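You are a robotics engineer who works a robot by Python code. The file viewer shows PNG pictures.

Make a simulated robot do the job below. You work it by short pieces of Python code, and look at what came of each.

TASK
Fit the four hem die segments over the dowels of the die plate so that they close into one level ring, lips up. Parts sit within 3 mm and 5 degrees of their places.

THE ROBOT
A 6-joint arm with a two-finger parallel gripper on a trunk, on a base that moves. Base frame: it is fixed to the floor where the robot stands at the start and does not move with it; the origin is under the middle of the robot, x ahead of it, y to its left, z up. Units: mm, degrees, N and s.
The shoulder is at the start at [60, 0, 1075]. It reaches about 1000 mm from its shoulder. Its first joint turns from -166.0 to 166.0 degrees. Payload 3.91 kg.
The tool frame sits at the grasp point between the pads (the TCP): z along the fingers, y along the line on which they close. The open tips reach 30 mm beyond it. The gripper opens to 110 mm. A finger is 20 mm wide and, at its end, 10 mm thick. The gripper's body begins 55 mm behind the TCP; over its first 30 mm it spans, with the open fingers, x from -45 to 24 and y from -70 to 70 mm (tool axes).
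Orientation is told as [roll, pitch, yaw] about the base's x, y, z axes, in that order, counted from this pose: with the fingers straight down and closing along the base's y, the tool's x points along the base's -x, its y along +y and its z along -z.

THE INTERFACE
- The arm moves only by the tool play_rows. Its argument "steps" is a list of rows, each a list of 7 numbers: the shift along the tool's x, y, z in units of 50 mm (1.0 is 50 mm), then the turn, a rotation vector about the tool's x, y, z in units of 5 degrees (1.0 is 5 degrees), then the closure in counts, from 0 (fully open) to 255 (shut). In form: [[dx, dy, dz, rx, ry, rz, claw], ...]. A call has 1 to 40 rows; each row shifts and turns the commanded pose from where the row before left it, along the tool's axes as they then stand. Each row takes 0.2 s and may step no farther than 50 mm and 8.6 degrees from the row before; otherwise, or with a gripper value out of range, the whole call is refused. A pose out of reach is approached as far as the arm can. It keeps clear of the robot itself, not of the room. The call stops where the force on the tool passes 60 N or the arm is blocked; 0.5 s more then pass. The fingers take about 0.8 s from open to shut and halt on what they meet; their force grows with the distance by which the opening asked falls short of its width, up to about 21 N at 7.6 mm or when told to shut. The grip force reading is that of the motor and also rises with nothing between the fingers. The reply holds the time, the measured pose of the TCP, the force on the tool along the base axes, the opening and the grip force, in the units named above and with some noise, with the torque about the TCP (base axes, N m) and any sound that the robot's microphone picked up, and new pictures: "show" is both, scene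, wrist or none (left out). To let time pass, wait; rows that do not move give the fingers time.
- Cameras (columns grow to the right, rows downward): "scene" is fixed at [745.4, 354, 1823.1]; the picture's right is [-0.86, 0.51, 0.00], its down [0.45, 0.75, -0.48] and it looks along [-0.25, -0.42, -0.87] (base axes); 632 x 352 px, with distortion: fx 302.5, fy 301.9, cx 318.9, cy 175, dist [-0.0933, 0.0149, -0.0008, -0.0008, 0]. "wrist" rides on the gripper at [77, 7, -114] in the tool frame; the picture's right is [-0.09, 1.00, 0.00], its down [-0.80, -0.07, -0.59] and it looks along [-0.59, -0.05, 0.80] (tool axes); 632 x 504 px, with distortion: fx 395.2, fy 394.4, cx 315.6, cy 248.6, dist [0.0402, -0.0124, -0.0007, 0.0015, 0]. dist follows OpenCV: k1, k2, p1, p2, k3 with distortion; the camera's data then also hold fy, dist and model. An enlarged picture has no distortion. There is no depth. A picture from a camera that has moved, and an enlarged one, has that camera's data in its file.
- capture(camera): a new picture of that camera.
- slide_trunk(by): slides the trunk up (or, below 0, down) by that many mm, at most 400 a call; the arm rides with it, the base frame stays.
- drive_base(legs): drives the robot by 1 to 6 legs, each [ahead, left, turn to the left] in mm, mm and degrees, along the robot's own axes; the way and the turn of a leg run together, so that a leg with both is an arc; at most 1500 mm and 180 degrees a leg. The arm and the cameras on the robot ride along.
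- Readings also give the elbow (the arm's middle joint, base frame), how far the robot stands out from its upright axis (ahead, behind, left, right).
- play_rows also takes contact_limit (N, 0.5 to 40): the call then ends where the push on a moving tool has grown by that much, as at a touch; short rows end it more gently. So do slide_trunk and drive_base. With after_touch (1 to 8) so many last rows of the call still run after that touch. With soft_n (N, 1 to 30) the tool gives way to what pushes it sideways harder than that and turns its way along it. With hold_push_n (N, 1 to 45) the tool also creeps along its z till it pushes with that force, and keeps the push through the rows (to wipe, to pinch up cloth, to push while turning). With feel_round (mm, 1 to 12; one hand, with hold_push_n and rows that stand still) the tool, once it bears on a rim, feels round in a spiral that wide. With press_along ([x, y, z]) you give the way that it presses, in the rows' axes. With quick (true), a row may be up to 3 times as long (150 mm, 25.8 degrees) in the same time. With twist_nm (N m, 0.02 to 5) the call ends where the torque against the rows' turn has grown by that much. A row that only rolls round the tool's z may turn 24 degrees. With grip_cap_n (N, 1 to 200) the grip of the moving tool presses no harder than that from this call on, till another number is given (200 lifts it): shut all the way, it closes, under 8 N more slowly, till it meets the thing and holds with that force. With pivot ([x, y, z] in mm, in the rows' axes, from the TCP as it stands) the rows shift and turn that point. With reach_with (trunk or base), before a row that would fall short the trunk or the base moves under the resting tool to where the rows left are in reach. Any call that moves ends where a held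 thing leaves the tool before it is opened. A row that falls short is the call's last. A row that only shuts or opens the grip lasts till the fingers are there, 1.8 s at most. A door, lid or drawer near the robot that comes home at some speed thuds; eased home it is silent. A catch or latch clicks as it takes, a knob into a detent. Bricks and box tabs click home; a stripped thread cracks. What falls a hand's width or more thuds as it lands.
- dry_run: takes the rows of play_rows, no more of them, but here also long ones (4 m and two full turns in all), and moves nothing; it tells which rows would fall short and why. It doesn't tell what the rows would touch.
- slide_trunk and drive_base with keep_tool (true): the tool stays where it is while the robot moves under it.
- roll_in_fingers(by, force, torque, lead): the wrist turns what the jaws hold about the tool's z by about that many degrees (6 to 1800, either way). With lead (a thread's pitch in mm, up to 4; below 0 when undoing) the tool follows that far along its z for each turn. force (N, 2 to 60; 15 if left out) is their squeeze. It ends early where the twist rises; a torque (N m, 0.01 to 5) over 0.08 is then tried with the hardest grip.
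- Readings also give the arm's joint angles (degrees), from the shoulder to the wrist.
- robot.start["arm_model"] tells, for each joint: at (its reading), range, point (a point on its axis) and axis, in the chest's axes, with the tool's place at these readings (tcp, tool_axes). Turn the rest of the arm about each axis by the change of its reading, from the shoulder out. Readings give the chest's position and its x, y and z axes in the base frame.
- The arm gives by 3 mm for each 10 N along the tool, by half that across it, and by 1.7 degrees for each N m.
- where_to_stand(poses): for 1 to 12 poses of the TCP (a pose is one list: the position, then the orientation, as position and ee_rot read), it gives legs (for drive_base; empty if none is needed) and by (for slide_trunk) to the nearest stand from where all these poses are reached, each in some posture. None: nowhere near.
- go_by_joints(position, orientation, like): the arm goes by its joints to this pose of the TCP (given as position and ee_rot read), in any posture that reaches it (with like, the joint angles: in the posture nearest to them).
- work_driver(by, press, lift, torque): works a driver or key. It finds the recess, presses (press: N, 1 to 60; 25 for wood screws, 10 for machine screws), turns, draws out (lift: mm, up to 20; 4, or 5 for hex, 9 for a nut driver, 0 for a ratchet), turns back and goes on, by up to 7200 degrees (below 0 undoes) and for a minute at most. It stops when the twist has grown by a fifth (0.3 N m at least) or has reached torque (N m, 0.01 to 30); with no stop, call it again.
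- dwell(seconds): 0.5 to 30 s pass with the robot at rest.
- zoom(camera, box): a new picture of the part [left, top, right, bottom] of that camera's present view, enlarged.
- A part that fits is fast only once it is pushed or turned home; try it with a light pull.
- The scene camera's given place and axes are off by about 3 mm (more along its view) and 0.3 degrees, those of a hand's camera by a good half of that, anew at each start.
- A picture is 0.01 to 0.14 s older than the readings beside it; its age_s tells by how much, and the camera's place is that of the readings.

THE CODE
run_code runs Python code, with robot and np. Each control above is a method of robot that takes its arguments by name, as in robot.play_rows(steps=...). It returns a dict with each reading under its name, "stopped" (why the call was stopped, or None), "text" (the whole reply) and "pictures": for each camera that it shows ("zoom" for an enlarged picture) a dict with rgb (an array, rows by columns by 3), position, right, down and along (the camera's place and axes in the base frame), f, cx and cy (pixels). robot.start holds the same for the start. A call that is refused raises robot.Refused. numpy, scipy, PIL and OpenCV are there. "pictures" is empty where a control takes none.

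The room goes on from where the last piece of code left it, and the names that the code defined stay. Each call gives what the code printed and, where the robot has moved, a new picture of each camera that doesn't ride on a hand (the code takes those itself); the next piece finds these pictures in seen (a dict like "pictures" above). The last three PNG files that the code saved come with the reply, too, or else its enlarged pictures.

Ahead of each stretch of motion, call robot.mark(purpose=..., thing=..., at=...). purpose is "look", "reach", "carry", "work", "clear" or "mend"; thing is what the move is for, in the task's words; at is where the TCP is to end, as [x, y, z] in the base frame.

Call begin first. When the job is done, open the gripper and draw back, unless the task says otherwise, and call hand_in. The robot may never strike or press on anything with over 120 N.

Request:
begin()

```text
The code runs in /workdir/runs/start0.
time_s: 0.0
position: [283.3, -389.5, 1134.4]
ee_rot: [0.1, 0.1, 0.0]
wrist_force: [-0.3, -0.3, -0.3]
moment: [0.0, -0.02, 0.03]
finger_gap: 110.0
grip_force: 0.1
joint angles: [51.8, 21.8, 0.0, 85.2, 0.0, 73.0, -51.8]
elbow: [130.2, -90.3, 1493.0]
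trunk travel left (down, up): [-490.0, 50.0]
robot x, y, heading: [-1.4, -0.7, -0.0]
stands out: [388.0, 280.0, 280.0, 460.0]
chest position: [0.9, -1.1, 1075.2]
chest axes: [[1.0, 0.0, -0.0002], [0.0, 1.0, 0.0011], [0.0002, -0.0011, 1.0]]
at 0 s; pictures: scene
```

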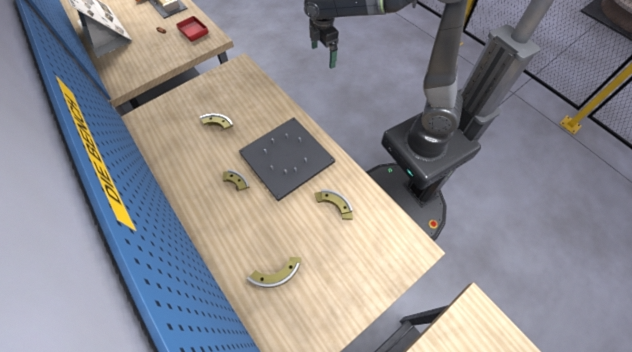

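```python
import numpy as np, cv2
from PIL import Image
print({k:v for k,v in robot.start.items() if k not in('pictures',)})
p=robot.start['pictures']['scene']
print({k:v for k,v in p.items() if k!='rgb'})
z=robot.zoom(camera='scene',box=[180,95,380,295])
zp=z['pictures']['zoom']
print({k:v for k,v in zp.items() if k!='rgb'}, zp['rgb'].shape)
```

```text
{'stopped': None, 'text': 'time_s: 0.0\nposition: [283.3, -389.5, 1134.4]\nee_rot: [0.1, 0.1, 0.0]\nwrist_force: [-0.3, -0.3, -0.3]\nmoment: [0.0, -0.02, 0.03]\nfinger_gap: 110.0\ngrip_force: 0.1\njoint angles: [51.8, 21.8, 0.0, 85.2, 0.0, 73.0, -51.8]\nelbow: [130.2, -90.3, 1493.0]\ntrunk travel left (down, up): [-490.0, 50.0]\nrobot x, y, heading: [-1.4, -0.7, -0.0]\nstands out: [388.0, 280.0, 280.0, 460.0]\nchest position: [0.9, -1.1, 1075.2]\nchest axes: [[1.0, 0.0, -0.0002], [0.0, 1.0, 0.0011], [0.0002, -0.0011, 1.0]]', 'time_s': 0.0, 'position': [283.3, -389.5, 1134.4], 'ee_rot': [0.1, 0.1, 0.0], 'wrist_force': [-0.3, -0.3, -0.3], 'moment': [0.0, -0.02, 0.03], 'finger_gap': 110.0, 'grip_force': 0.1, 'joint angles': [51.8, 21.8, 0.0, 85.2, 0.0, 73.0, -51.8], 'elbow': [130.2, -90.3, 1493.0], 'trunk travel left (down, up)': [-490.0, 50.0], 'robot x, y, heading': [-1.4, -0.7, -0.0], 'stands out': [388.0, 280.0, 280.0, 460.0], 'chest position': [0.9, -1.1, 1075.2], 'chest axes': [[1.0, 0.0, -0.0002], [0.0, 1.0, 0.0011], [0.0002, -0.0011, 1.0]], 'arm_model': {'at': [51.78, 21.84, 0.0, 85.15, 0.0, 73.01, -51.78], 'range': [[-164.0, 164.0], [-84.0, 118.0], [0.0, 0.0], [2.0, 152.0], [-164.0, 164.0], [-115.0, 115.0], [-172.0, 172.0]], 'point': [[59.8, 1.0, -179.9], [59.7, 1.2, 0.1], [89.4, -36.4, 119.9], [129.9, -87.6, 418.0], [189.0, -162.8, 336.6], [282.7, -387.1, 265.3], [282.7, -387.1, 195.3]], 'axis': [[0.0002, -0.0011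, -1.0], [0.7857, 0.6186, -0.0005], [0.0, 0.0, 0.0], [0.7857, 0.6186, -0.0005], [0.5917, -0.7517, -0.2913], [0.7857, 0.6186, -0.0005], [0.0002, -0.0011, -1.0]], 'slides': [False, False, False, False, False, False, False], 'tcp': [282.8, -387.3, 60.3], 'tool_axes': [[-1.0, 0.0, -0.0002], [0.0, 1.0, -0.0011], [0.0002, -0.0011, -1.0]]}}
{'position': array([ 745.4,  354. , 1823.1]), 'right': array([-0.8599,  0.5105,  0.    ]), 'down': array([ 0.4467,  0.7523, -0.4842]), 'along': array([-0.2472, -0.4164, -0.8749]), 'f': 302.5, 'cx': 318.9, 'cy': 175.0, 'fy': 301.9, 'dist': array([-0.0933,  0.0149, -0.0008, -0.0008,  0.    ]), 'model': 'radial', 'age_s': 0.034}
{'position': array([ 745.4,  354. , 1823.1]), 'right': array([-0.8599,  0.5105,  0.    ]), 'down': array([ 0.4467,  0.7523, -0.4842]), 'along': array([-0.2472, -0.4164, -0.8749]), 'f': 513.8, 'cx': 385.0, 'cy': 139.4, 'age_s': 0.034} (351, 632, 3)
at 0 s; pictures: 002_zoom.png
```

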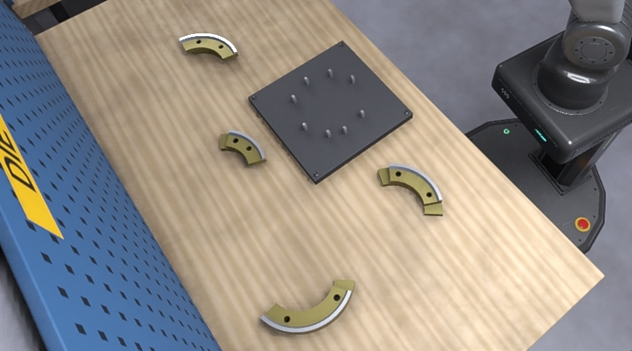

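```python
Z={}
def zm(name,c,w=105,cam='scene'):
    h=w*352/632
    z=robot.zoom(camera=cam,box=[c[0]-w/2,c[1]-h/2,c[0]+w/2,c[1]+h/2])
    Z[name]=z['pictures']['zoom']
    print(name,{k:v for k,v in Z[name].items() if k in('f','cx','cy')},Z[name]['rgb'].shape)
    return Z[name]
for n,c,w in [('A',(216,121),70),('B',(236,180),70),('C',(335,204),80),('D',(275,273),80),('P',(287,155),110),('PP',(287,158),160)]:
    zm(n,c,w)
def up(im,s): return cv2.resize(im,None,fx=s,fy=s,interpolation=cv2.INTER_CUBIC)
def fit(im): return cv2.resize(im,(632,352))
Image.fromarray(up(np.vstack([np.hstack([fit(Z['A']['rgb']),fit(Z['B']['rgb'])]),np.hstack([fit(Z['C']['rgb']),fit(Z['D']['rgb'])])]),1.5)).save('segs.png')
Image.fromarray(up(Z['P']['rgb'],2.5)).save('plate.png')
Image.fromarray(up(Z['PP']['rgb'],2.5)).save('plate2.png')
```

```text
A {'f': 2613.6, 'cx': 1221.0, 'cy': 650.8} (351, 632, 3)
B {'f': 2669.2, 'cx': 1055.1, 'cy': 130.0} (351, 632, 3)
C {'f': 2355.5, 'cx': 189.1, 'cy': -52.1} (351, 632, 3)
D {'f': 2262.4, 'cx': 651.1, 'cy': -571.2} (351, 632, 3)
P {'f': 1716.3, 'cx': 498.8, 'cy': 290.0} (351, 632, 3)
PP {'f': 1171.8, 'cx': 442.2, 'cy': 242.5} (351, 632, 3)
at 0 s; pictures: segs.png, plate.png, plate2.png
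```

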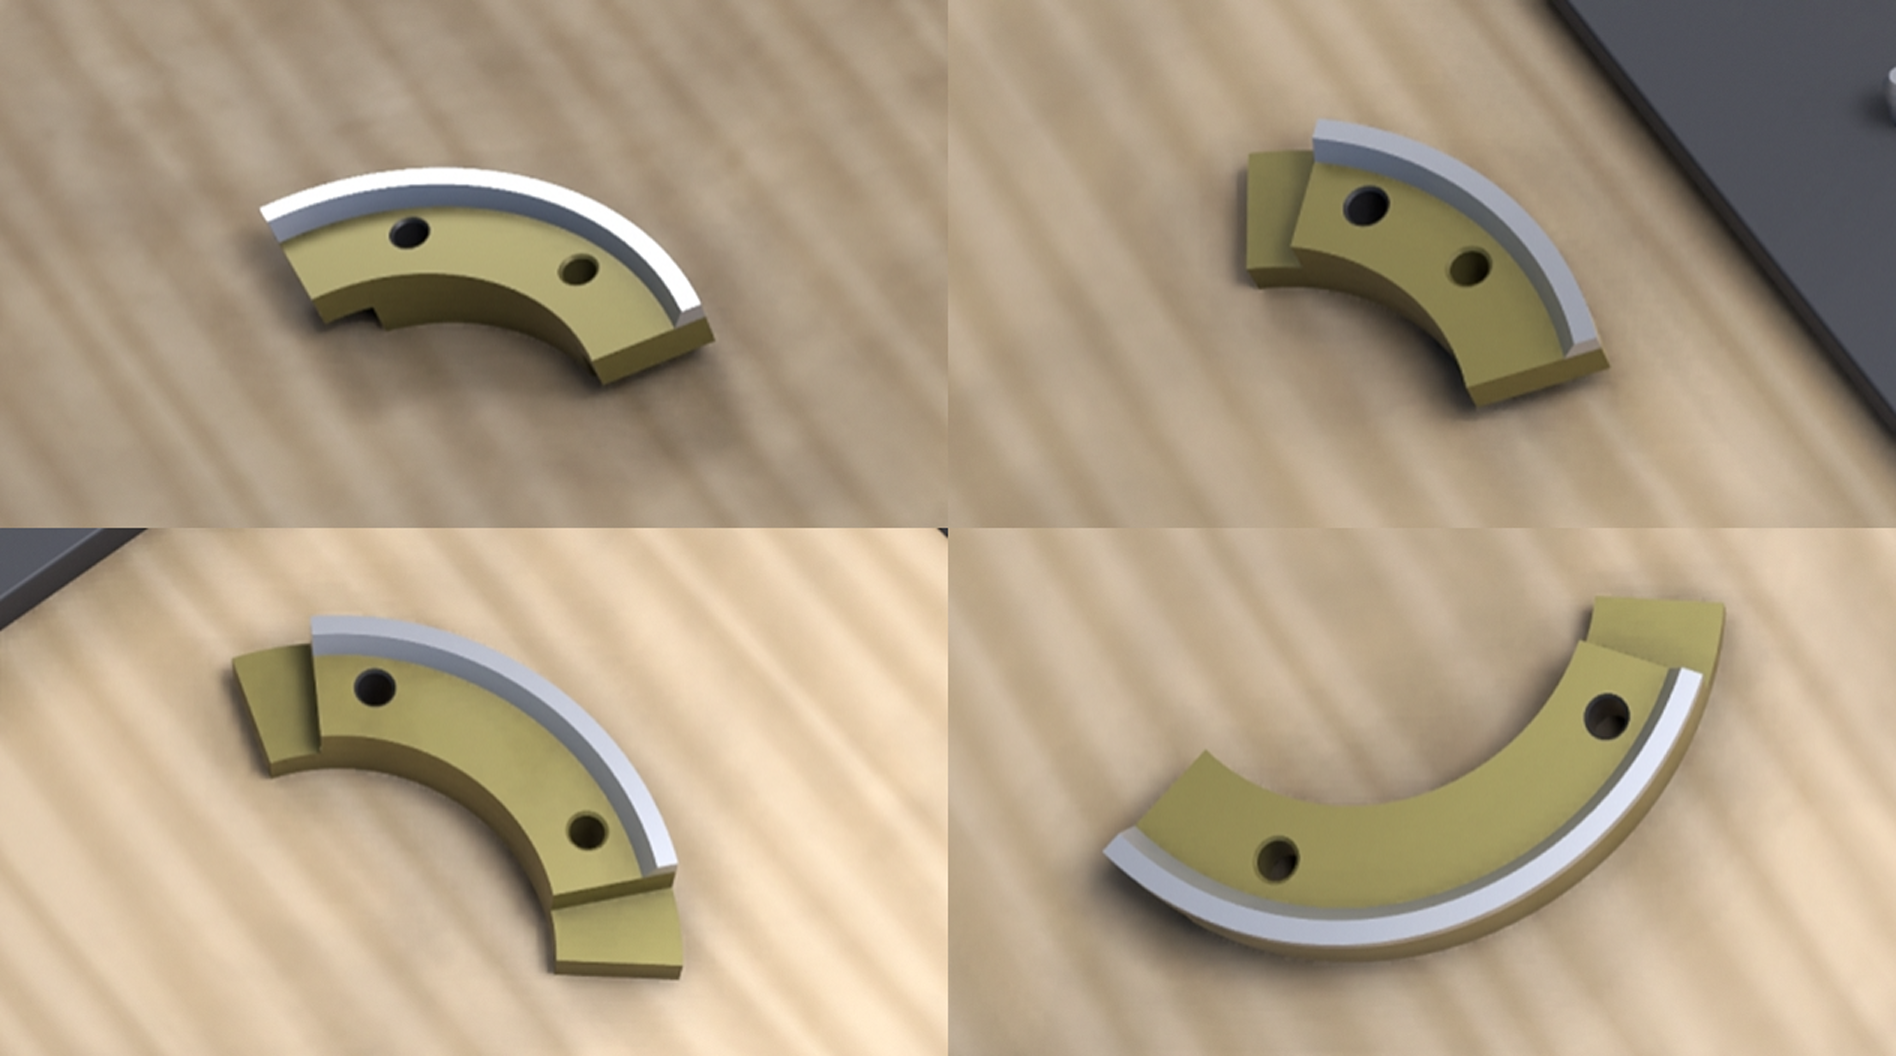

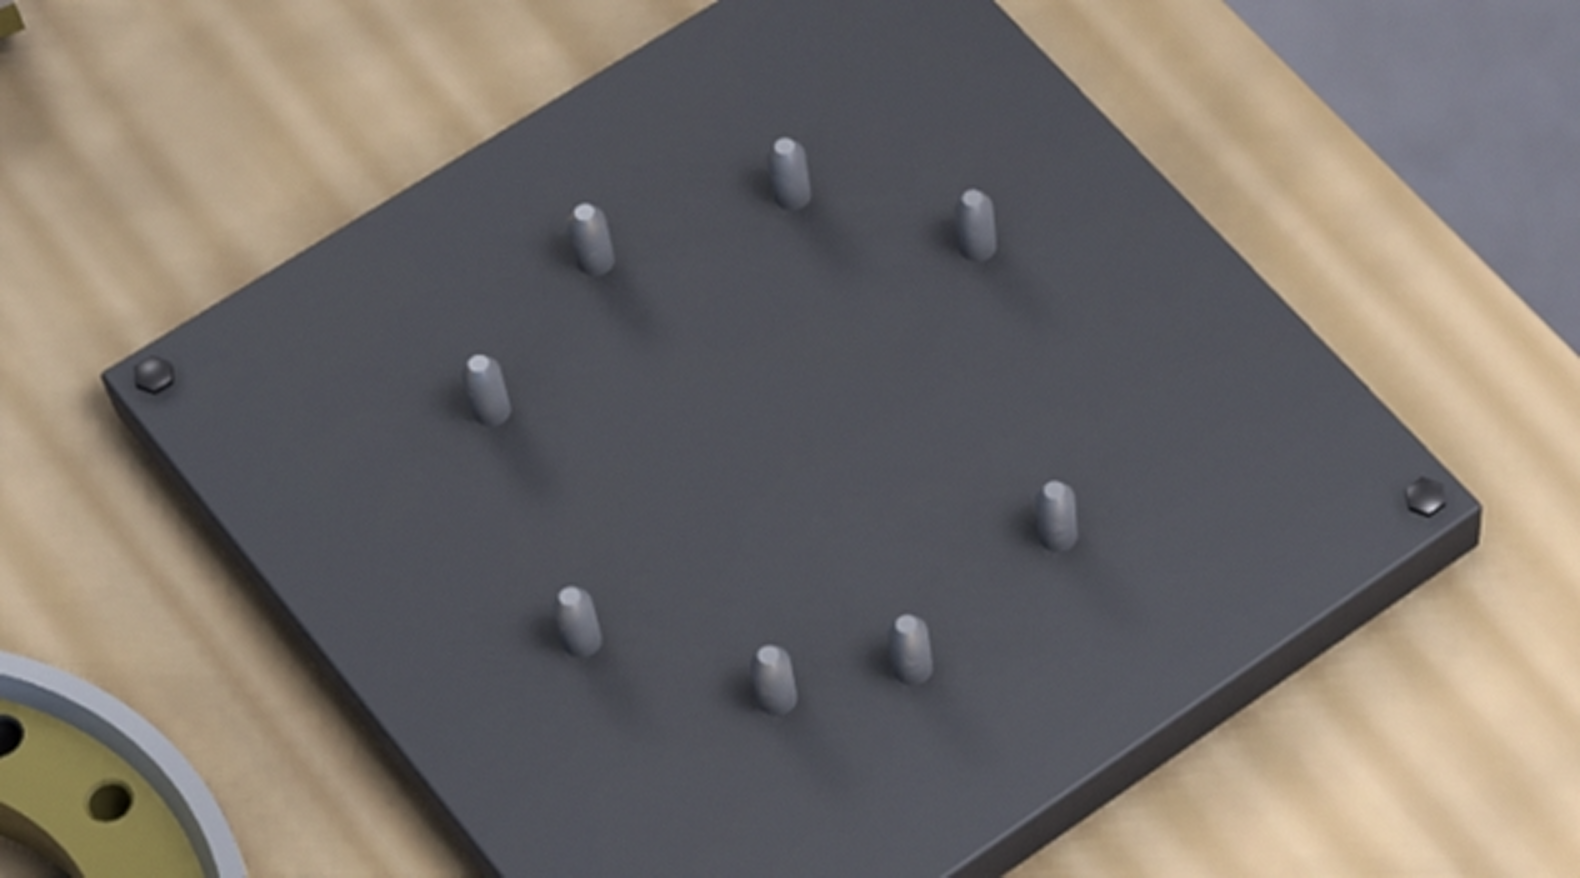

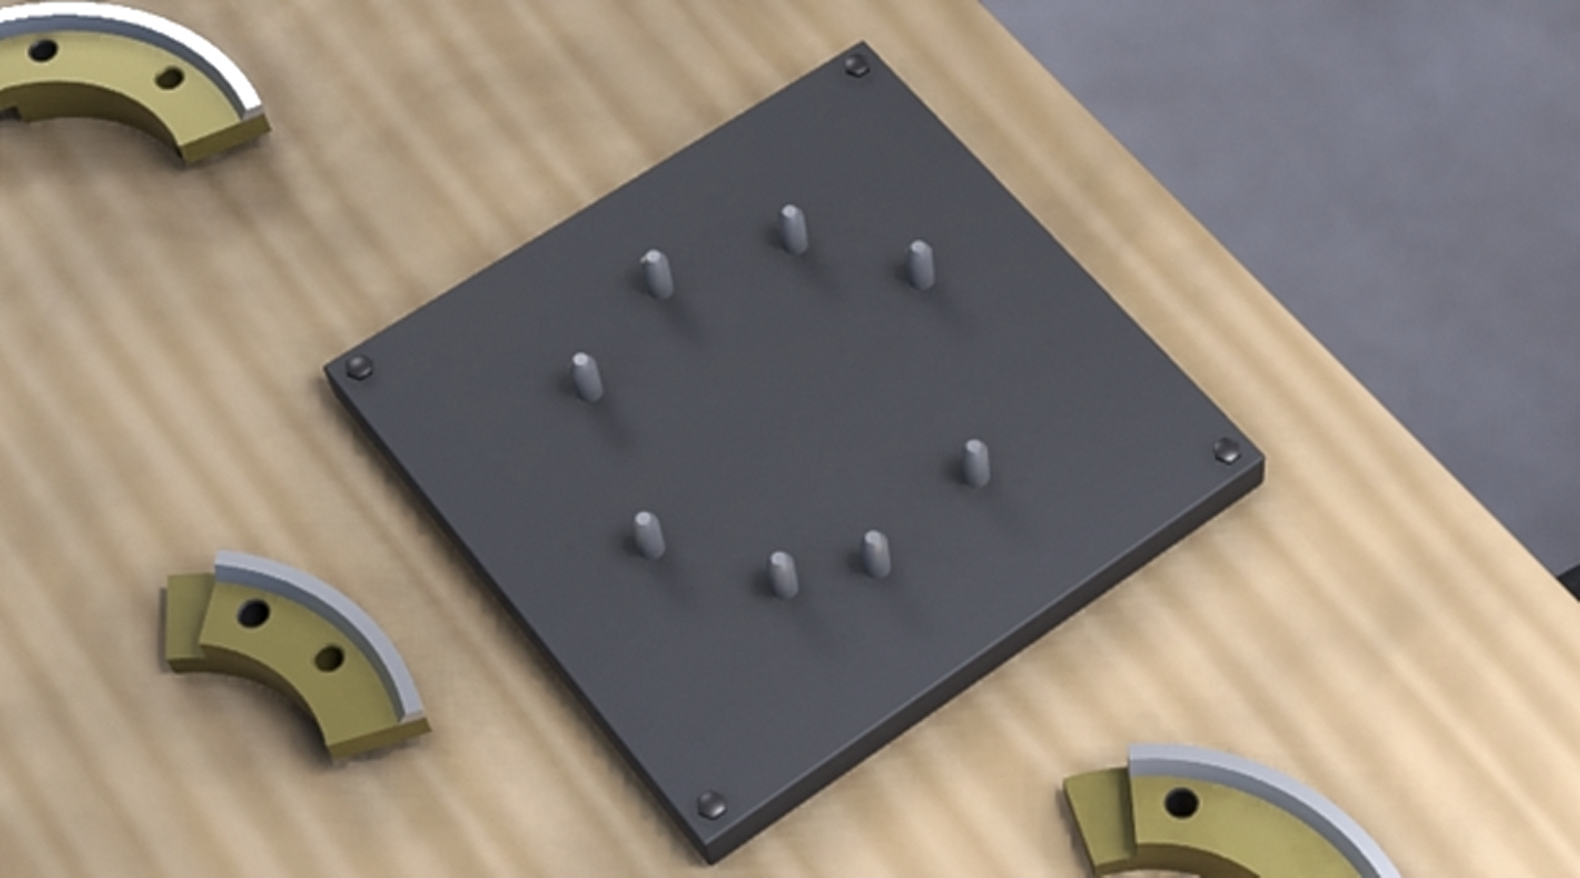

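```python
w=robot.capture(camera='wrist'); W0=w['pictures']['wrist']
print({k:v for k,v in W0.items() if k!='rgb'})
Image.fromarray(up(W0['rgb'],2)).save('w0.png')
def ray(p,uv):
    uv=np.array(uv,float).reshape(-1,2)
    if 'dist' in p:
        K=np.array([[p['f'],0,p['cx']],[0,p.get('fy',p['f']),p['cy']],[0,0,1]])
        n=cv2.undistortPoints(uv.reshape(-1,1,2),K,np.array(p['dist'])).reshape(-1,2)
    else:
        n=(uv-[p['cx'],p['cy']])/p['f']
    d=n[:,:1]*p['right']+n[:,1:]*p['down']+p['along']
    return d/np.linalg.norm(d,axis=1,keepdims=True)
def onz(p,uv,z):
    d=ray(p,uv); t=(z-p['position'][2])/d[:,2]
    return p['position']+d*t[:,None]
def proj(p,X):
    X=np.array(X,float).reshape(-1,3)-p['position']
    c=np.stack([X@p['right'],X@p['down'],X@p['along']],1)
    if 'dist' in p:
        K=np.array([[p['f'],0,p['cx']],[0,p.get('fy',p['f']),p['cy']],[0,0,1]])
        return cv2.projectPoints(c,np.zeros(3),np.zeros(3),K,np.array(p['dist']))[0].reshape(-1,2)
    return c[:,:2]/c[:,2:]*p['f']+[p['cx'],p['cy']]
S0=robot.start['pictures']['scene']
for z in (750,850,900): print(z,onz(S0,[(216,121),(236,180),(335,204),(275,273),(287,155),(247,55),(444,253)],z).round())
```

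```text
{'position': array([ 205.9, -383.3, 1247.8]), 'right': array([ 8.770e-02,  9.961e-01, -3.000e-04]), 'down': array([ 0.8005, -0.0703,  0.5951]), 'along': array([ 0.5928, -0.0524, -0.8037]), 'f': 395.2, 'cx': 315.6, 'cy': 248.6, 'fy': 394.4, 'dist': array([ 0.0402, -0.0124, -0.0007,  0.0015,  0.    ]), 'model': 'radial', 'age_s': 0.023}
750 [[ 702. -639.  750.]
 [ 742. -308.  750.]
 [ 454.  -15.  750.]
 [ 772.  101.  750.]
 [ 509. -308.  750.]
 [ 398. -981.  750.]
 [ 218.  353.  750.]]
850 [[ 706. -547.  850.]
 [ 743. -246.  850.]
 [ 481.   19.  850.]
 [ 770.  124.  850.]
 [ 531. -247.  850.]
 [ 430. -857.  850.]
 [ 267.  353.  850.]]
900 [[ 708. -500.  900.]
 [ 743. -215.  900.]
 [ 495.   37.  900.]
 [ 768.  136.  900.]
 [ 542. -216.  900.]
 [ 446. -795.  900.]
 [ 291.  353.  900.]]
at 0 s; pictures: w0.png
```

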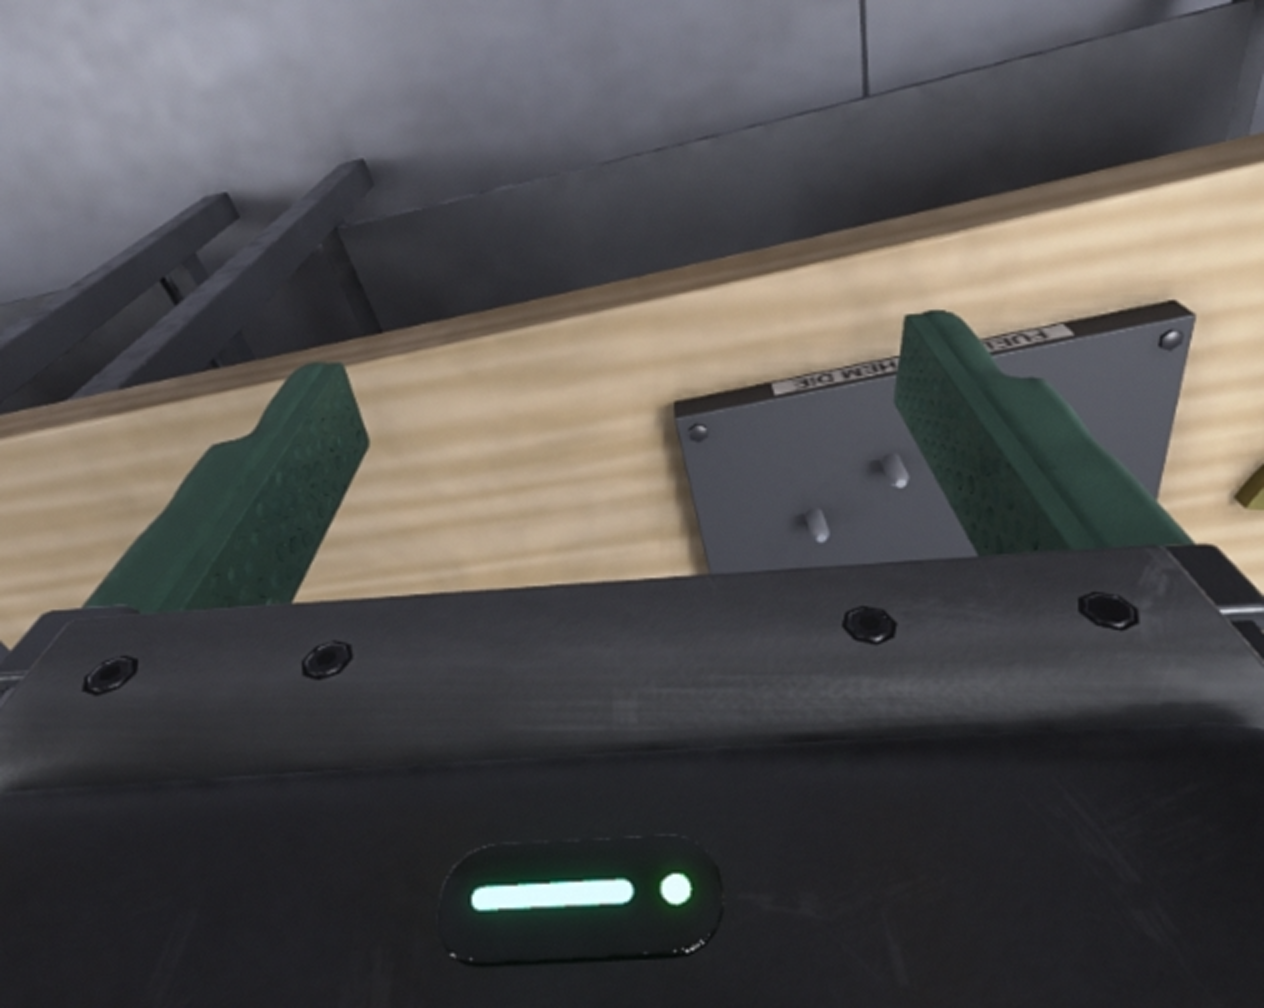

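```python
def zb(name,box,cam='wrist'):
    z=robot.zoom(camera=cam,box=box); Z[name]=z['pictures']['zoom']; return Z[name]
a=zb('w0a',[330,180,470,292]); b=zb('w0b',[520,130,632,270])
print(a['rgb'].shape,b['rgb'].shape)
Image.fromarray(up(a['rgb'],2)).save('a.png');Image.fromarray(up(b['rgb'],2)).save('b.png')
```

```text
(504, 632, 3) (504, 632, 3)
at 0 s; pictures: a.png, b.png
```

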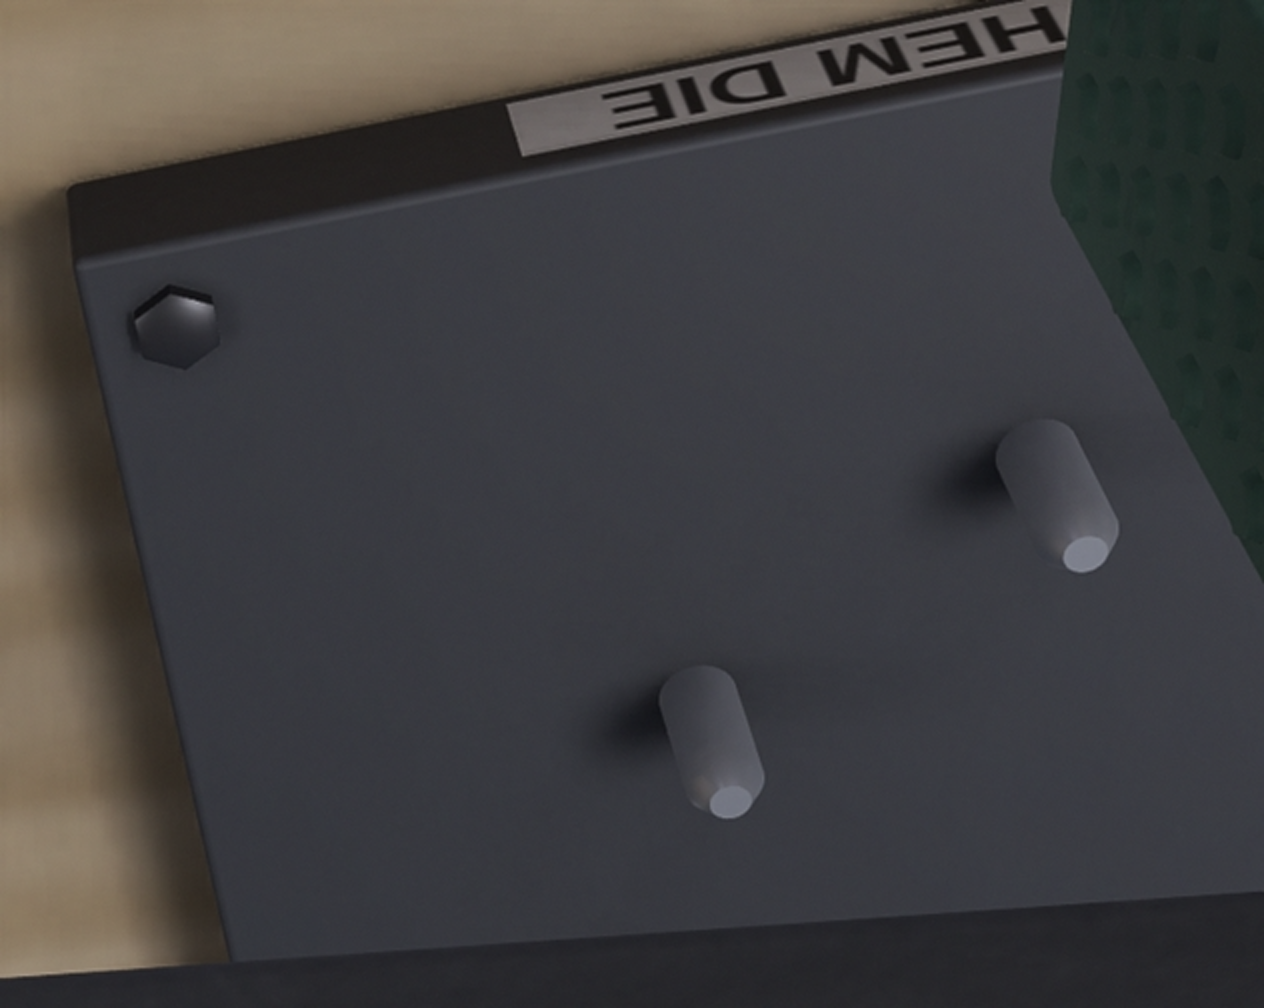

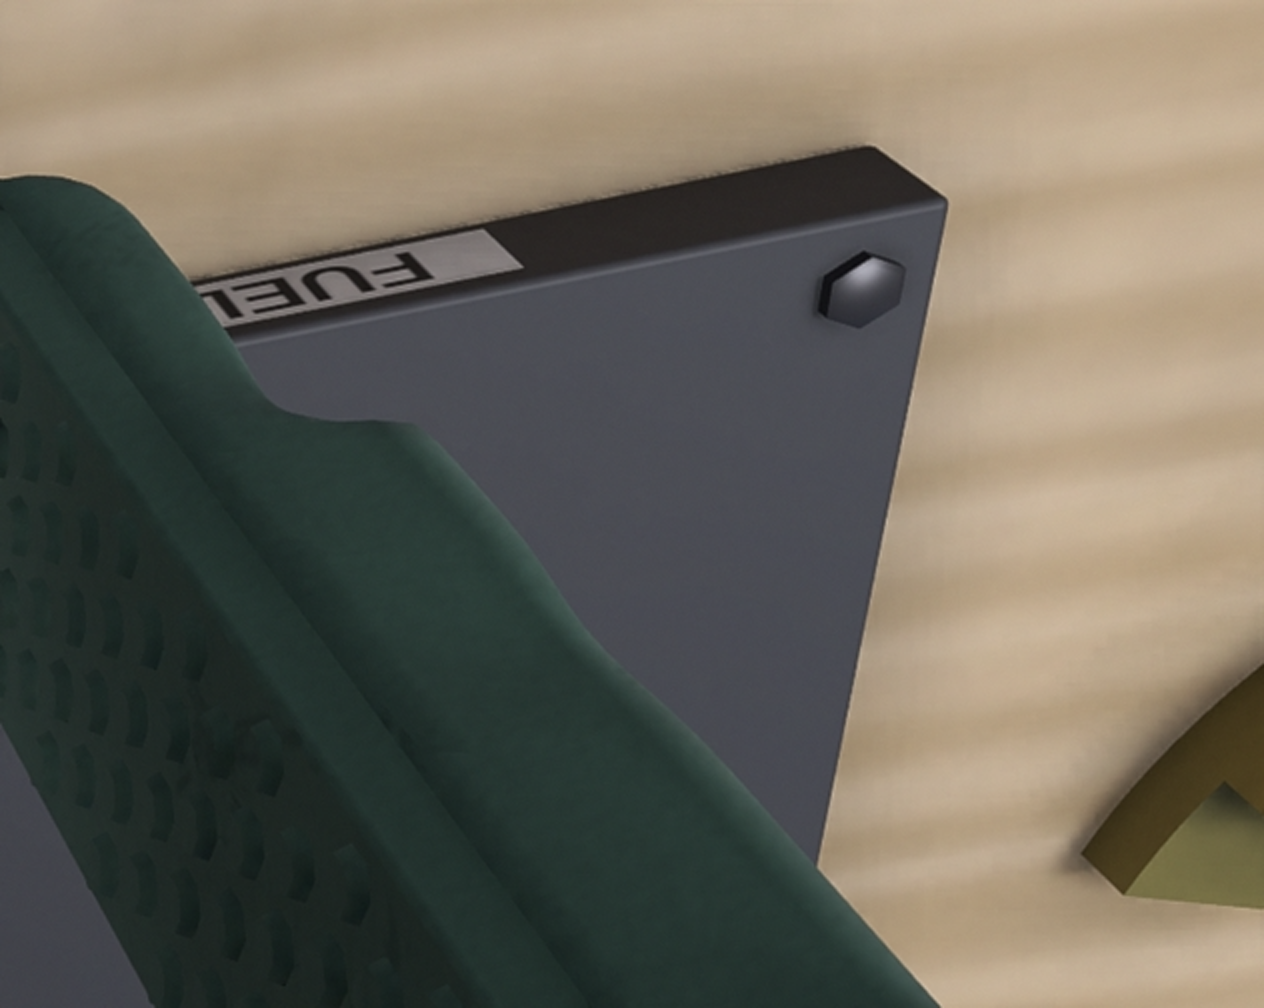

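```python
def dn(uv,s): return (np.array(uv,float)+0.5)/s-0.5
def tri(obs):
    A=np.zeros((3,3));b=np.zeros(3);L=[]
    for p,uv in obs:
        d=ray(p,uv)[0];M=np.eye(3)-np.outer(d,d);A+=M;b+=M@p['position'];L.append((M,p['position']))
    X=np.linalg.solve(A,b)
    return X,[round(float(np.linalg.norm(M@(X-o))),2) for M,o in L]
np.set_printoptions(precision=2,suppress=True,linewidth=160)
print('dowel',tri([(Z['w0a'],dn((730,801),2)),(Z['P'],dn((784,146),2.5))]))
print('dowel',tri([(Z['w0a'],dn((1085,554),2)),(Z['P'],dn((972,197),2.5))]))
print('bolt',tri([(Z['w0a'],dn((177,330),2)),(Z['PP'],dn((857,63),2.5))]))
print('bolt',tri([(Z['w0b'],dn((866,291),2)),(Z['P'],dn((1425,493),2.5))]))
print('corner',tri([(Z['w0a'],dn((77,265),2)),(Z['PP'],dn((863,41),2.5))]))
print('corner',tri([(Z['w0b'],dn((946,202),2)),(Z['P'],dn((1480,507),2.5))]))
print('corner bottom',tri([(Z['w0b'],dn((873,146),2)),(Z['P'],dn((1479,544),2.5))]))
print('C tongue',tri([(Z['w0b'],dn((1124,894),2)),(Z['C'],dn((233,659-528),1.5))]))
```

```text
dowel (array([ 500.74, -300.68,  899.29]), [0.52, 0.52])
dowel (array([ 465.77, -260.35,  899.38]), [0.37, 0.37])
bolt (array([ 436.81, -367.  ,  879.73]), [0.5, 0.5])
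bolt (array([ 404.14, -131.15,  879.25]), [0.17, 0.17])
corner (array([ 428.27, -378.43,  876.71]), [0.69, 0.69])
corner (array([ 393.05, -121.99,  875.97]), [0.31, 0.31])
corner bottom (array([ 392.6 , -121.91,  857.3 ]), [0.5, 0.5])
C tongue (array([525.51, -47.2 , 868.14]), [0.5, 0.5])
at 0 s; pictures: none, as the robot has not moved
```

```python
dpx=[(784,146),(972,197),(1054,489),(906,623),(768,654),(569,595),(478,362),(584,212)]
DW=onz(Z['P'],dn(dpx,2.5),899.3)
def circ(P):
    A=np.c_[2*P[:,:2],np.ones(len(P))];s=np.linalg.lstsq(A,(P[:,:2]**2).sum(1),rcond=None)[0]
    return s[:2],np.sqrt(s[2]+s[0]**2+s[1]**2)
c,r=circ(DW);print(c,r)
for i,d in enumerate(DW):
    v=d[:2]-c;print(i,d,np.linalg.norm(v).round(2),np.degrees(np.arctan2(v[1],v[0])).round(1),'next',np.linalg.norm(DW[(i+1)%8]-d).round(2))
pc=onz(Z['PP'],dn([(863,41),(1264,458),(708,838),(324,368)],2.5),876.3);print(pc,pc.mean(0))
hp={'A':[(409,232),(578,269)],'B':[(1366-948,205),(1470-948,266)],'C':[(375,687-528),(587,831-528)],'D':[(1607-948,716-528),(1277-948,860-528)]}
for k in hp:
    H=onz(Z[k],dn(hp[k],1.5),880);print(k,H,np.linalg.norm(H[0]-H[1]))
for k in 'ABCD':
    Image.fromarray(up(Z[k]['rgb'],3)).save(f's{k}.png')
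```

```text
[ 538.43 -232.13] 77.96240155889934
0 [ 500.47 -300.18  899.3 ] 77.92 -119.2 next 53.19
1 [ 465.52 -260.08  899.3 ] 78.08 -159.0 next 93.94
2 [ 491.61 -169.84  899.3 ] 77.93 126.9 next 53.4
3 [ 542.72 -154.37  899.3 ] 77.89 86.8 next 35.09
4 [ 576.45 -164.02  899.3 ] 78.01 60.8 next 53.52
5 [ 611.38 -204.57  899.3 ] 77.98 20.7 next 75.66
6 [ 600.48 -279.44  899.3 ] 78.03 -37.3 next 53.06
7 [ 555.8  -308.04  899.3 ] 77.87 -77.1 next 55.88
[[ 427.8  -378.07  876.3 ]
 [ 393.28 -121.67  876.3 ]
 [ 646.81  -88.23  876.3 ]
 [ 684.17 -341.98  876.3 ]] [ 538.01 -232.49  876.3 ]
A [[ 721.36 -542.8   880.  ]
 [ 682.16 -502.74  880.  ]] 56.05114073792
B [[ 749.79 -252.17  880.  ]
 [ 733.17 -220.72  880.  ]] 35.57185748157781
C [[496.55 -12.69 880.  ]
 [467.88  57.46 880.  ]] 75.78614910956024
D [[718.55 139.7  880.  ]
 [811.69 127.92 880.  ]] 93.88747387282325
at 0 s; pictures: sB.png, sC.png, sD.png
```

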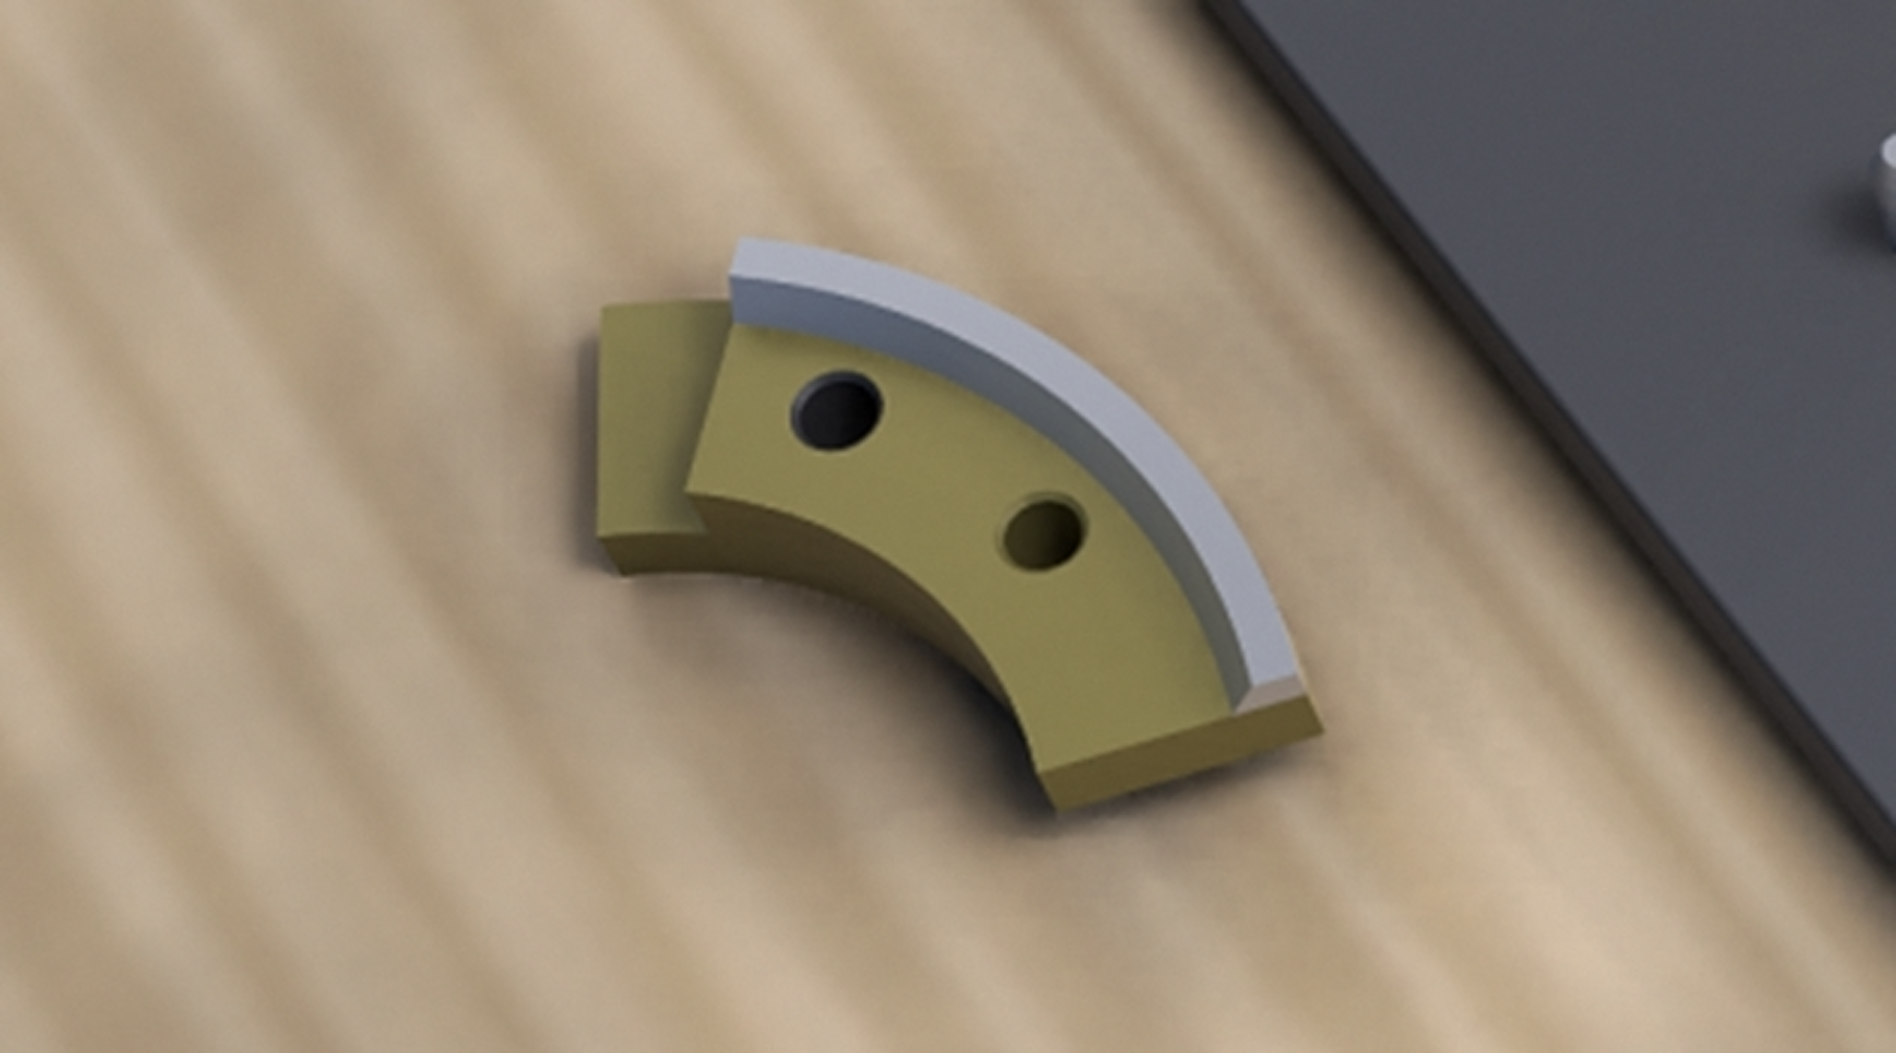

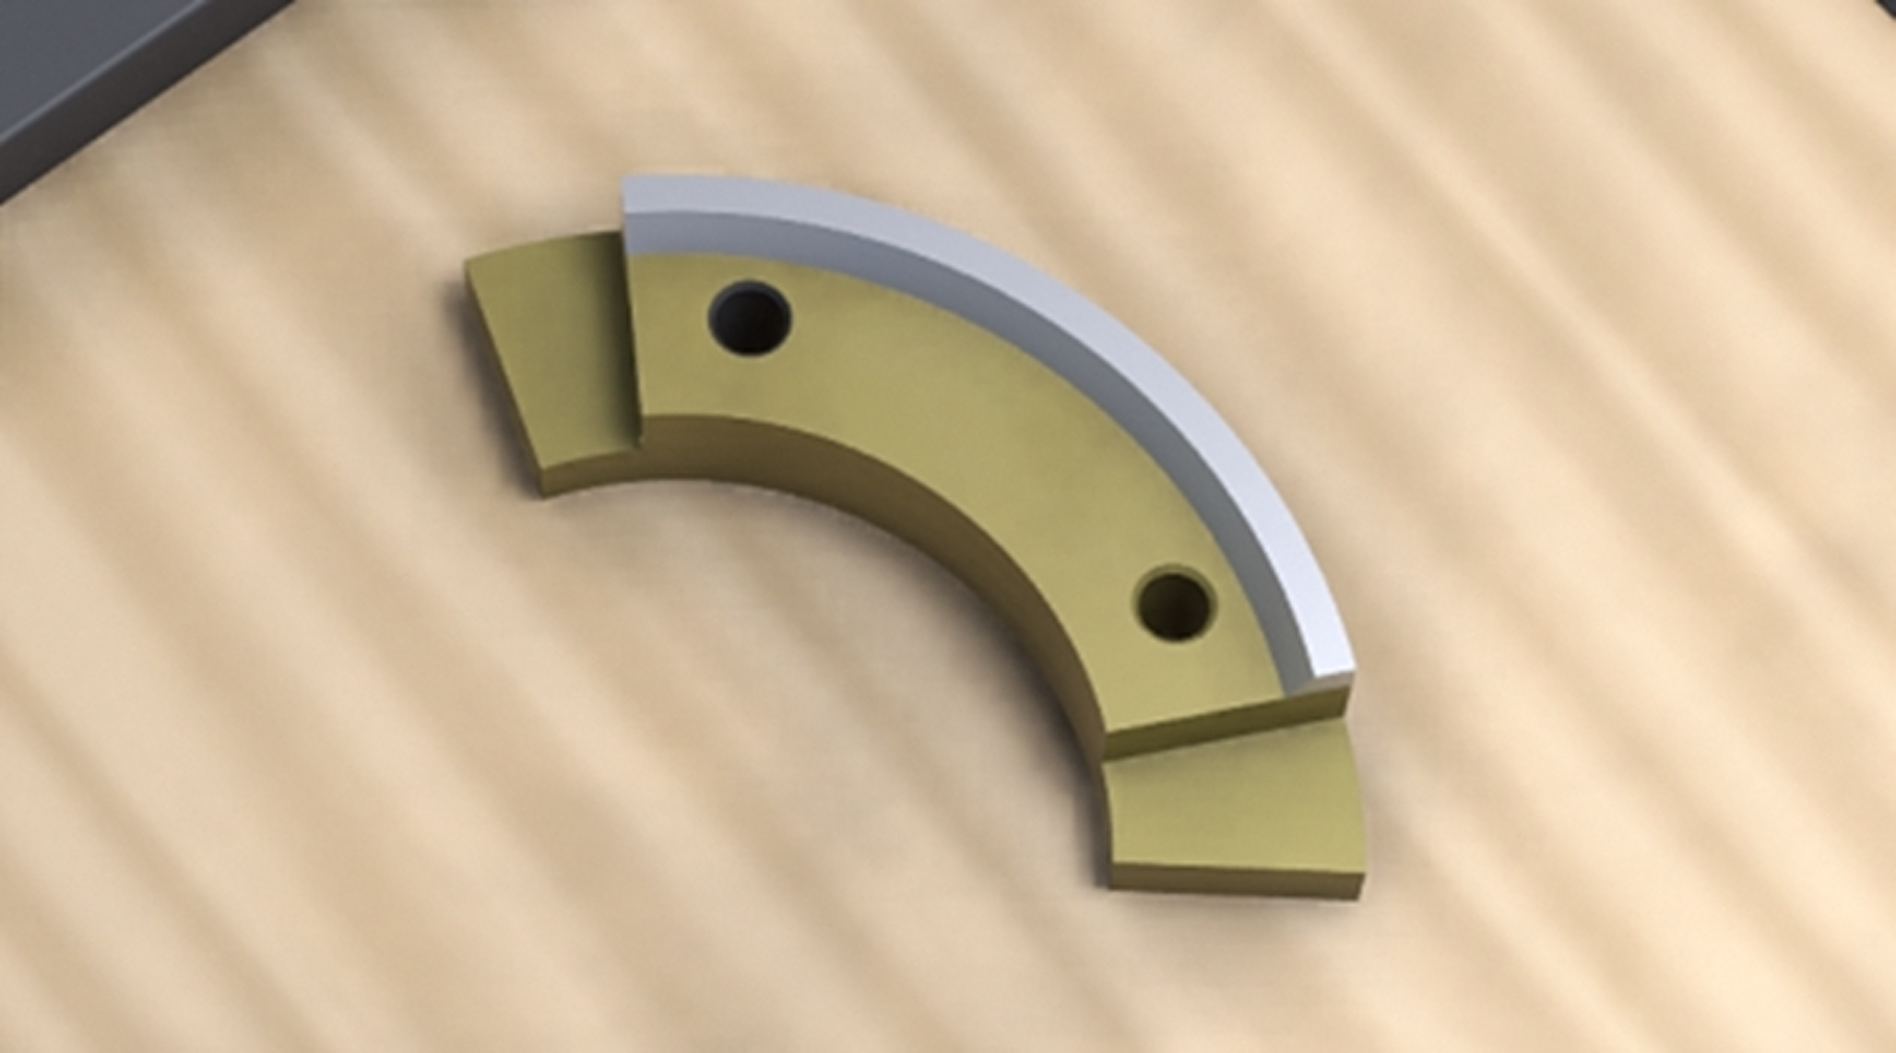

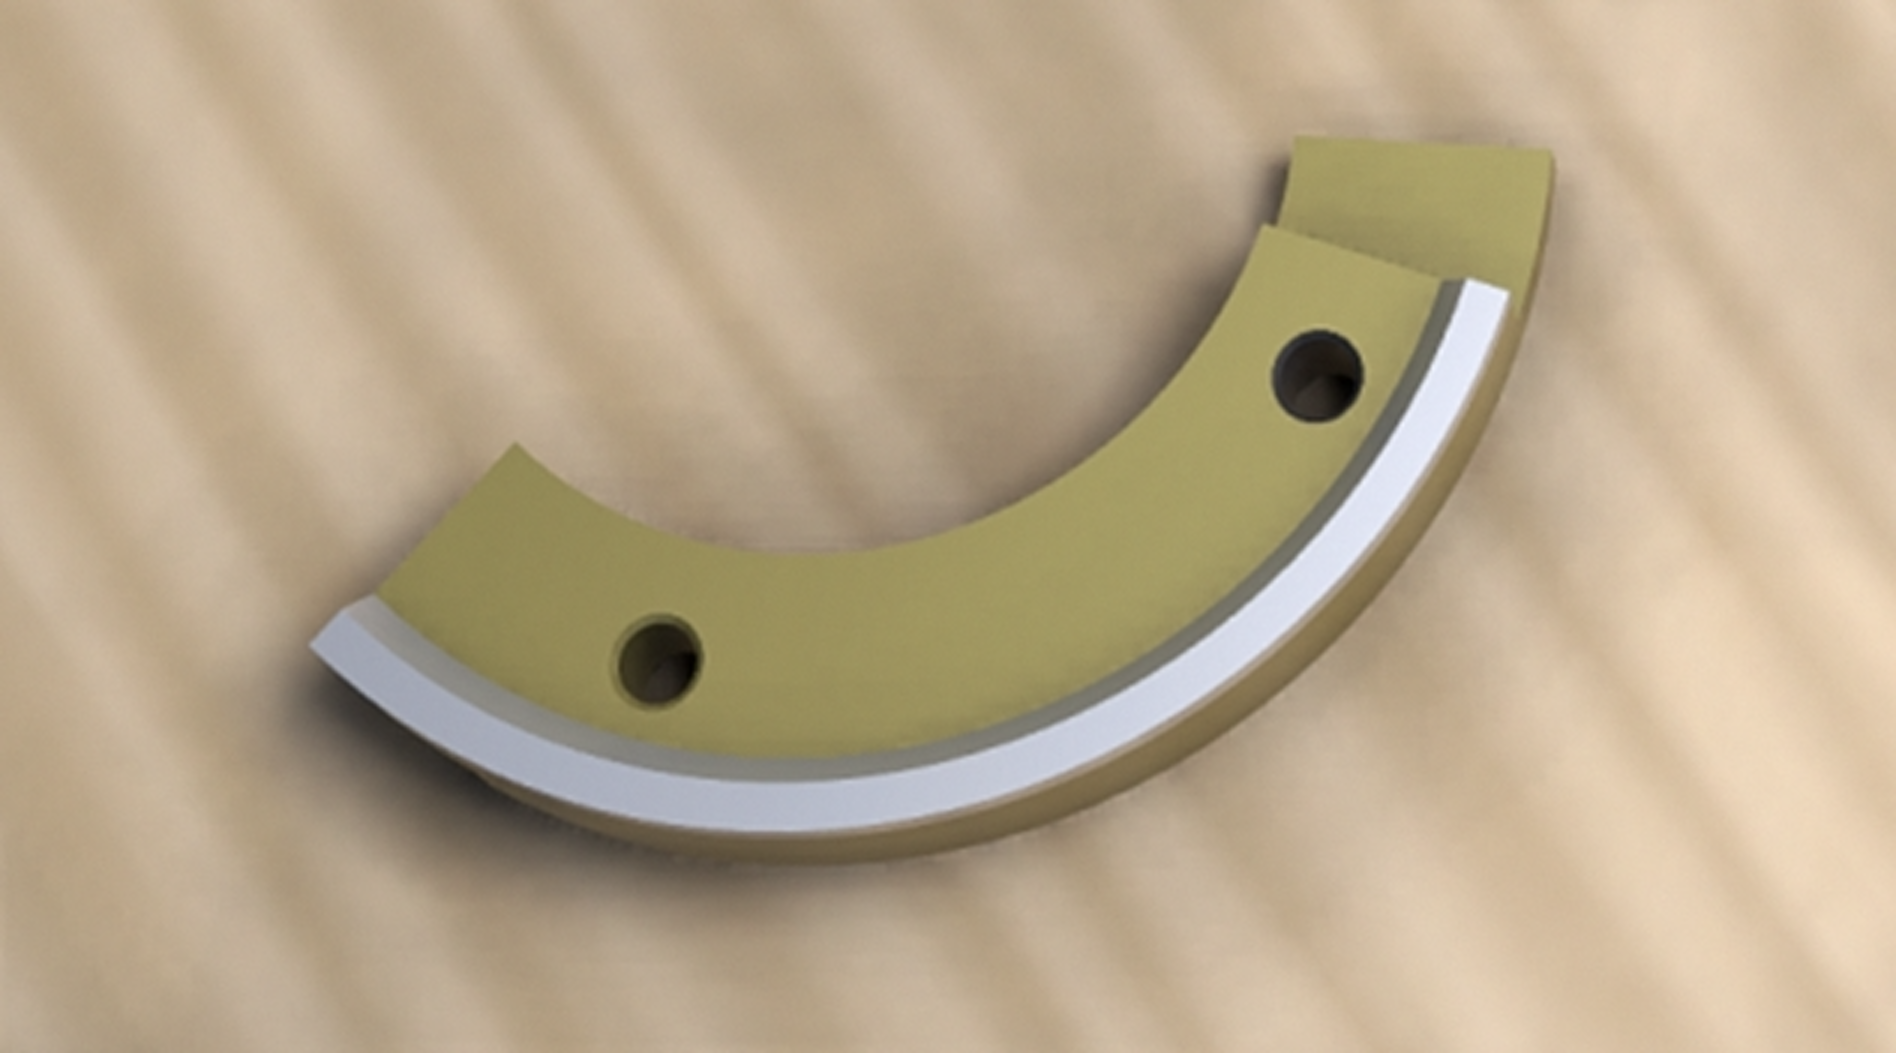

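```python
from scipy.optimize import least_squares
from scipy.spatial.transform import Rotation as Rot
HA={'A':21.0,'B':13.0,'C':29.0,'D':37.0}
ZT=856.3
# (side, angle key, radius key, height key, pixel)
obs={'C':[(1,'t','ro','h1',(465,261)),(1,'t','ri','h1',(541,469)),(1,'t','ri','h0',(543,498)),(1,'s','ri','h2',(642,416)),(1,'s','rl','h2',(628,255)),(1,'s','rt','h3',(625,213)),(1,'s','ro','h3',(622,177)),
(-1,'s','ri','h2',(1107,733)),(-1,'s','rl','h2',(1284,695)),(-1,'s','rt','h3',(1315,677)),(-1,'s','ro','h3',(1355,668)),(-1,'s','ro','h2',(1351,683)),(-1,'s','ro','h1',(1344,716)),(-1,'s','ri','h1',(1104,764)),(-1,'t','ri','h1',(1113,862)),(-1,'t','ro','h1',(1365,873)),(-1,'t','ro','h0',(1359,900)),(-1,'t','ri','h0',(1110,888)),(1,'h','rh','h2',(750,318)),(-1,'h','rh','h2',(1175,603))],
'B':[(1,'t','ro','h1',(603,307)),(1,'t','ri','h1',(598,537)),(1,'t','ri','h0',(622,576)),(1,'s','ri','h2',(686,490)),(1,'s','rl','h2',(734,322)),(1,'s','rt','h3',(730,274)),(1,'s','ro','h3',(741,237)),
(-1,'o','ri','h2',(1038,771)),(-1,'o','rl','h2',(1233,713)),(-1,'o','rt','h3',(1253,685)),(-1,'o','ro','h3',(1296,672)),(-1,'o','ro','h2',(1307,694)),(-1,'o','ro','hu',(1324,732)),(-1,'o','ri','hu',(1058,812)),(1,'h','rh','h2',(837,410)),(-1,'h','rh','h2',(1042,532))],
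'D':[(1,'t','ri','h1',(1295,136)),(1,'t','ro','h1',(1551,150)),(1,'s','ri','h2',(1263,224)),(1,'s','rl','h2',(1442,280)),(1,'s','rt','h3',(1467,278)),(1,'s','ro','h3',(1509,291)),
(-1,'o','ri','h2',(516,442)),(-1,'o','rl','h2',(376,595)),(-1,'o','rt','h3',(342,610)),(-1,'o','ro','h3',(310,646)),(1,'h','rh','h2',(1318,376)),(-1,'h','rh','h2',(657,662))],
'A':[(1,'o','ro','h3',(520,416)),(1,'o','rt','h3',(536,444)),(1,'o','ri','h2',(624,600)),(1,'o','ri','hu',(652,650)),(-1,'o','ri','h2',(1184,724)),(-1,'o','ri','hu',(1208,770)),(-1,'o','ro','hu',(1430,682)),(-1,'o','ro','h3',(1402,608)),(1,'h','rh','h2',(818,464)),(-1,'h','rh','h2',(1156,538))]}
G0=dict(ri=60,ro=96,rl=86,rt=90,h1=12,hu=12,h2=24,h3=32,t=28,s=12,o=28,h0=0)
gk=list(G0)
def segpt(k,pose,G,side,ak,rk,hk):
    a=np.radians(pose[2]+side*(HA[k]+(0 if ak=='h' else G[ak])));r=78 if rk=='rh' else G[rk]
    return np.array([pose[0]+r*np.cos(a),pose[1]+r*np.sin(a),ZT+G[hk]])
def init(k):
    H=onz(Z[k],dn(hp[k],1.5),880)[:,:2];t=H[0]-H[1];t/=np.linalg.norm(t);n=np.array([t[1],-t[0]])
    return [*(H.mean(0)-n*78*np.cos(np.radians(HA[k]))),np.degrees(np.arctan2(n[1],n[0]))]
def res(x):
    G=dict(zip(gk,x[12:]));r=[]
    for i,k in enumerate('ABCD'):
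        for s,ak,rk,hk,px in obs[k]:
            r+=list(proj(Z[k],segpt(k,x[3*i:3*i+3],G,s,ak,rk,hk))[0]-dn(px,3))
    r.append(G['h0']*5)
    return np.array(r)
x0=np.r_[np.concatenate([init(k) for k in 'ABCD']),[G0[k] for k in gk]]
s=least_squares(res,x0);G=dict(zip(gk,s.x[12:]));SP={k:s.x[3*i:3*i+3] for i,k in enumerate('ABCD')}
print({k:round(v,2) for k,v in G.items()},SP,np.std(s.fun),np.abs(s.fun).max())
for k in 'ABCD':
    a=np.radians(SP[k][2]);print(k,SP[k][:2]+78*np.array([np.cos(a),np.sin(a)]))
```

```text
{'ri': np.float64(62.0), 'ro': np.float64(97.95), 'rl': np.float64(88.02), 'rt': np.float64(92.02), 'h1': np.float64(11.04), 'hu': np.float64(11.46), 'h2': np.float64(23.56), 'h3': np.float64(29.55), 't': np.float64(26.66), 's': np.float64(12.66), 'o': np.float64(26.69), 'h0': np.float64(0.01)} {'A': array([ 753.6 , -471.32, -135.39]), 'B': array([ 808.82, -201.3 , -152.26]), 'C': array([ 545.11,   48.35, -157.47]), 'D': array([757.19,  71.85,  82.66])} 0.3085231698760705 1.1293346873247856
A [ 698.07 -526.1 ]
B [ 739.79 -237.6 ]
C [473.06  18.47]
D [767.15 149.21]
at 0 s; pictures: none, as the robot has not moved
```

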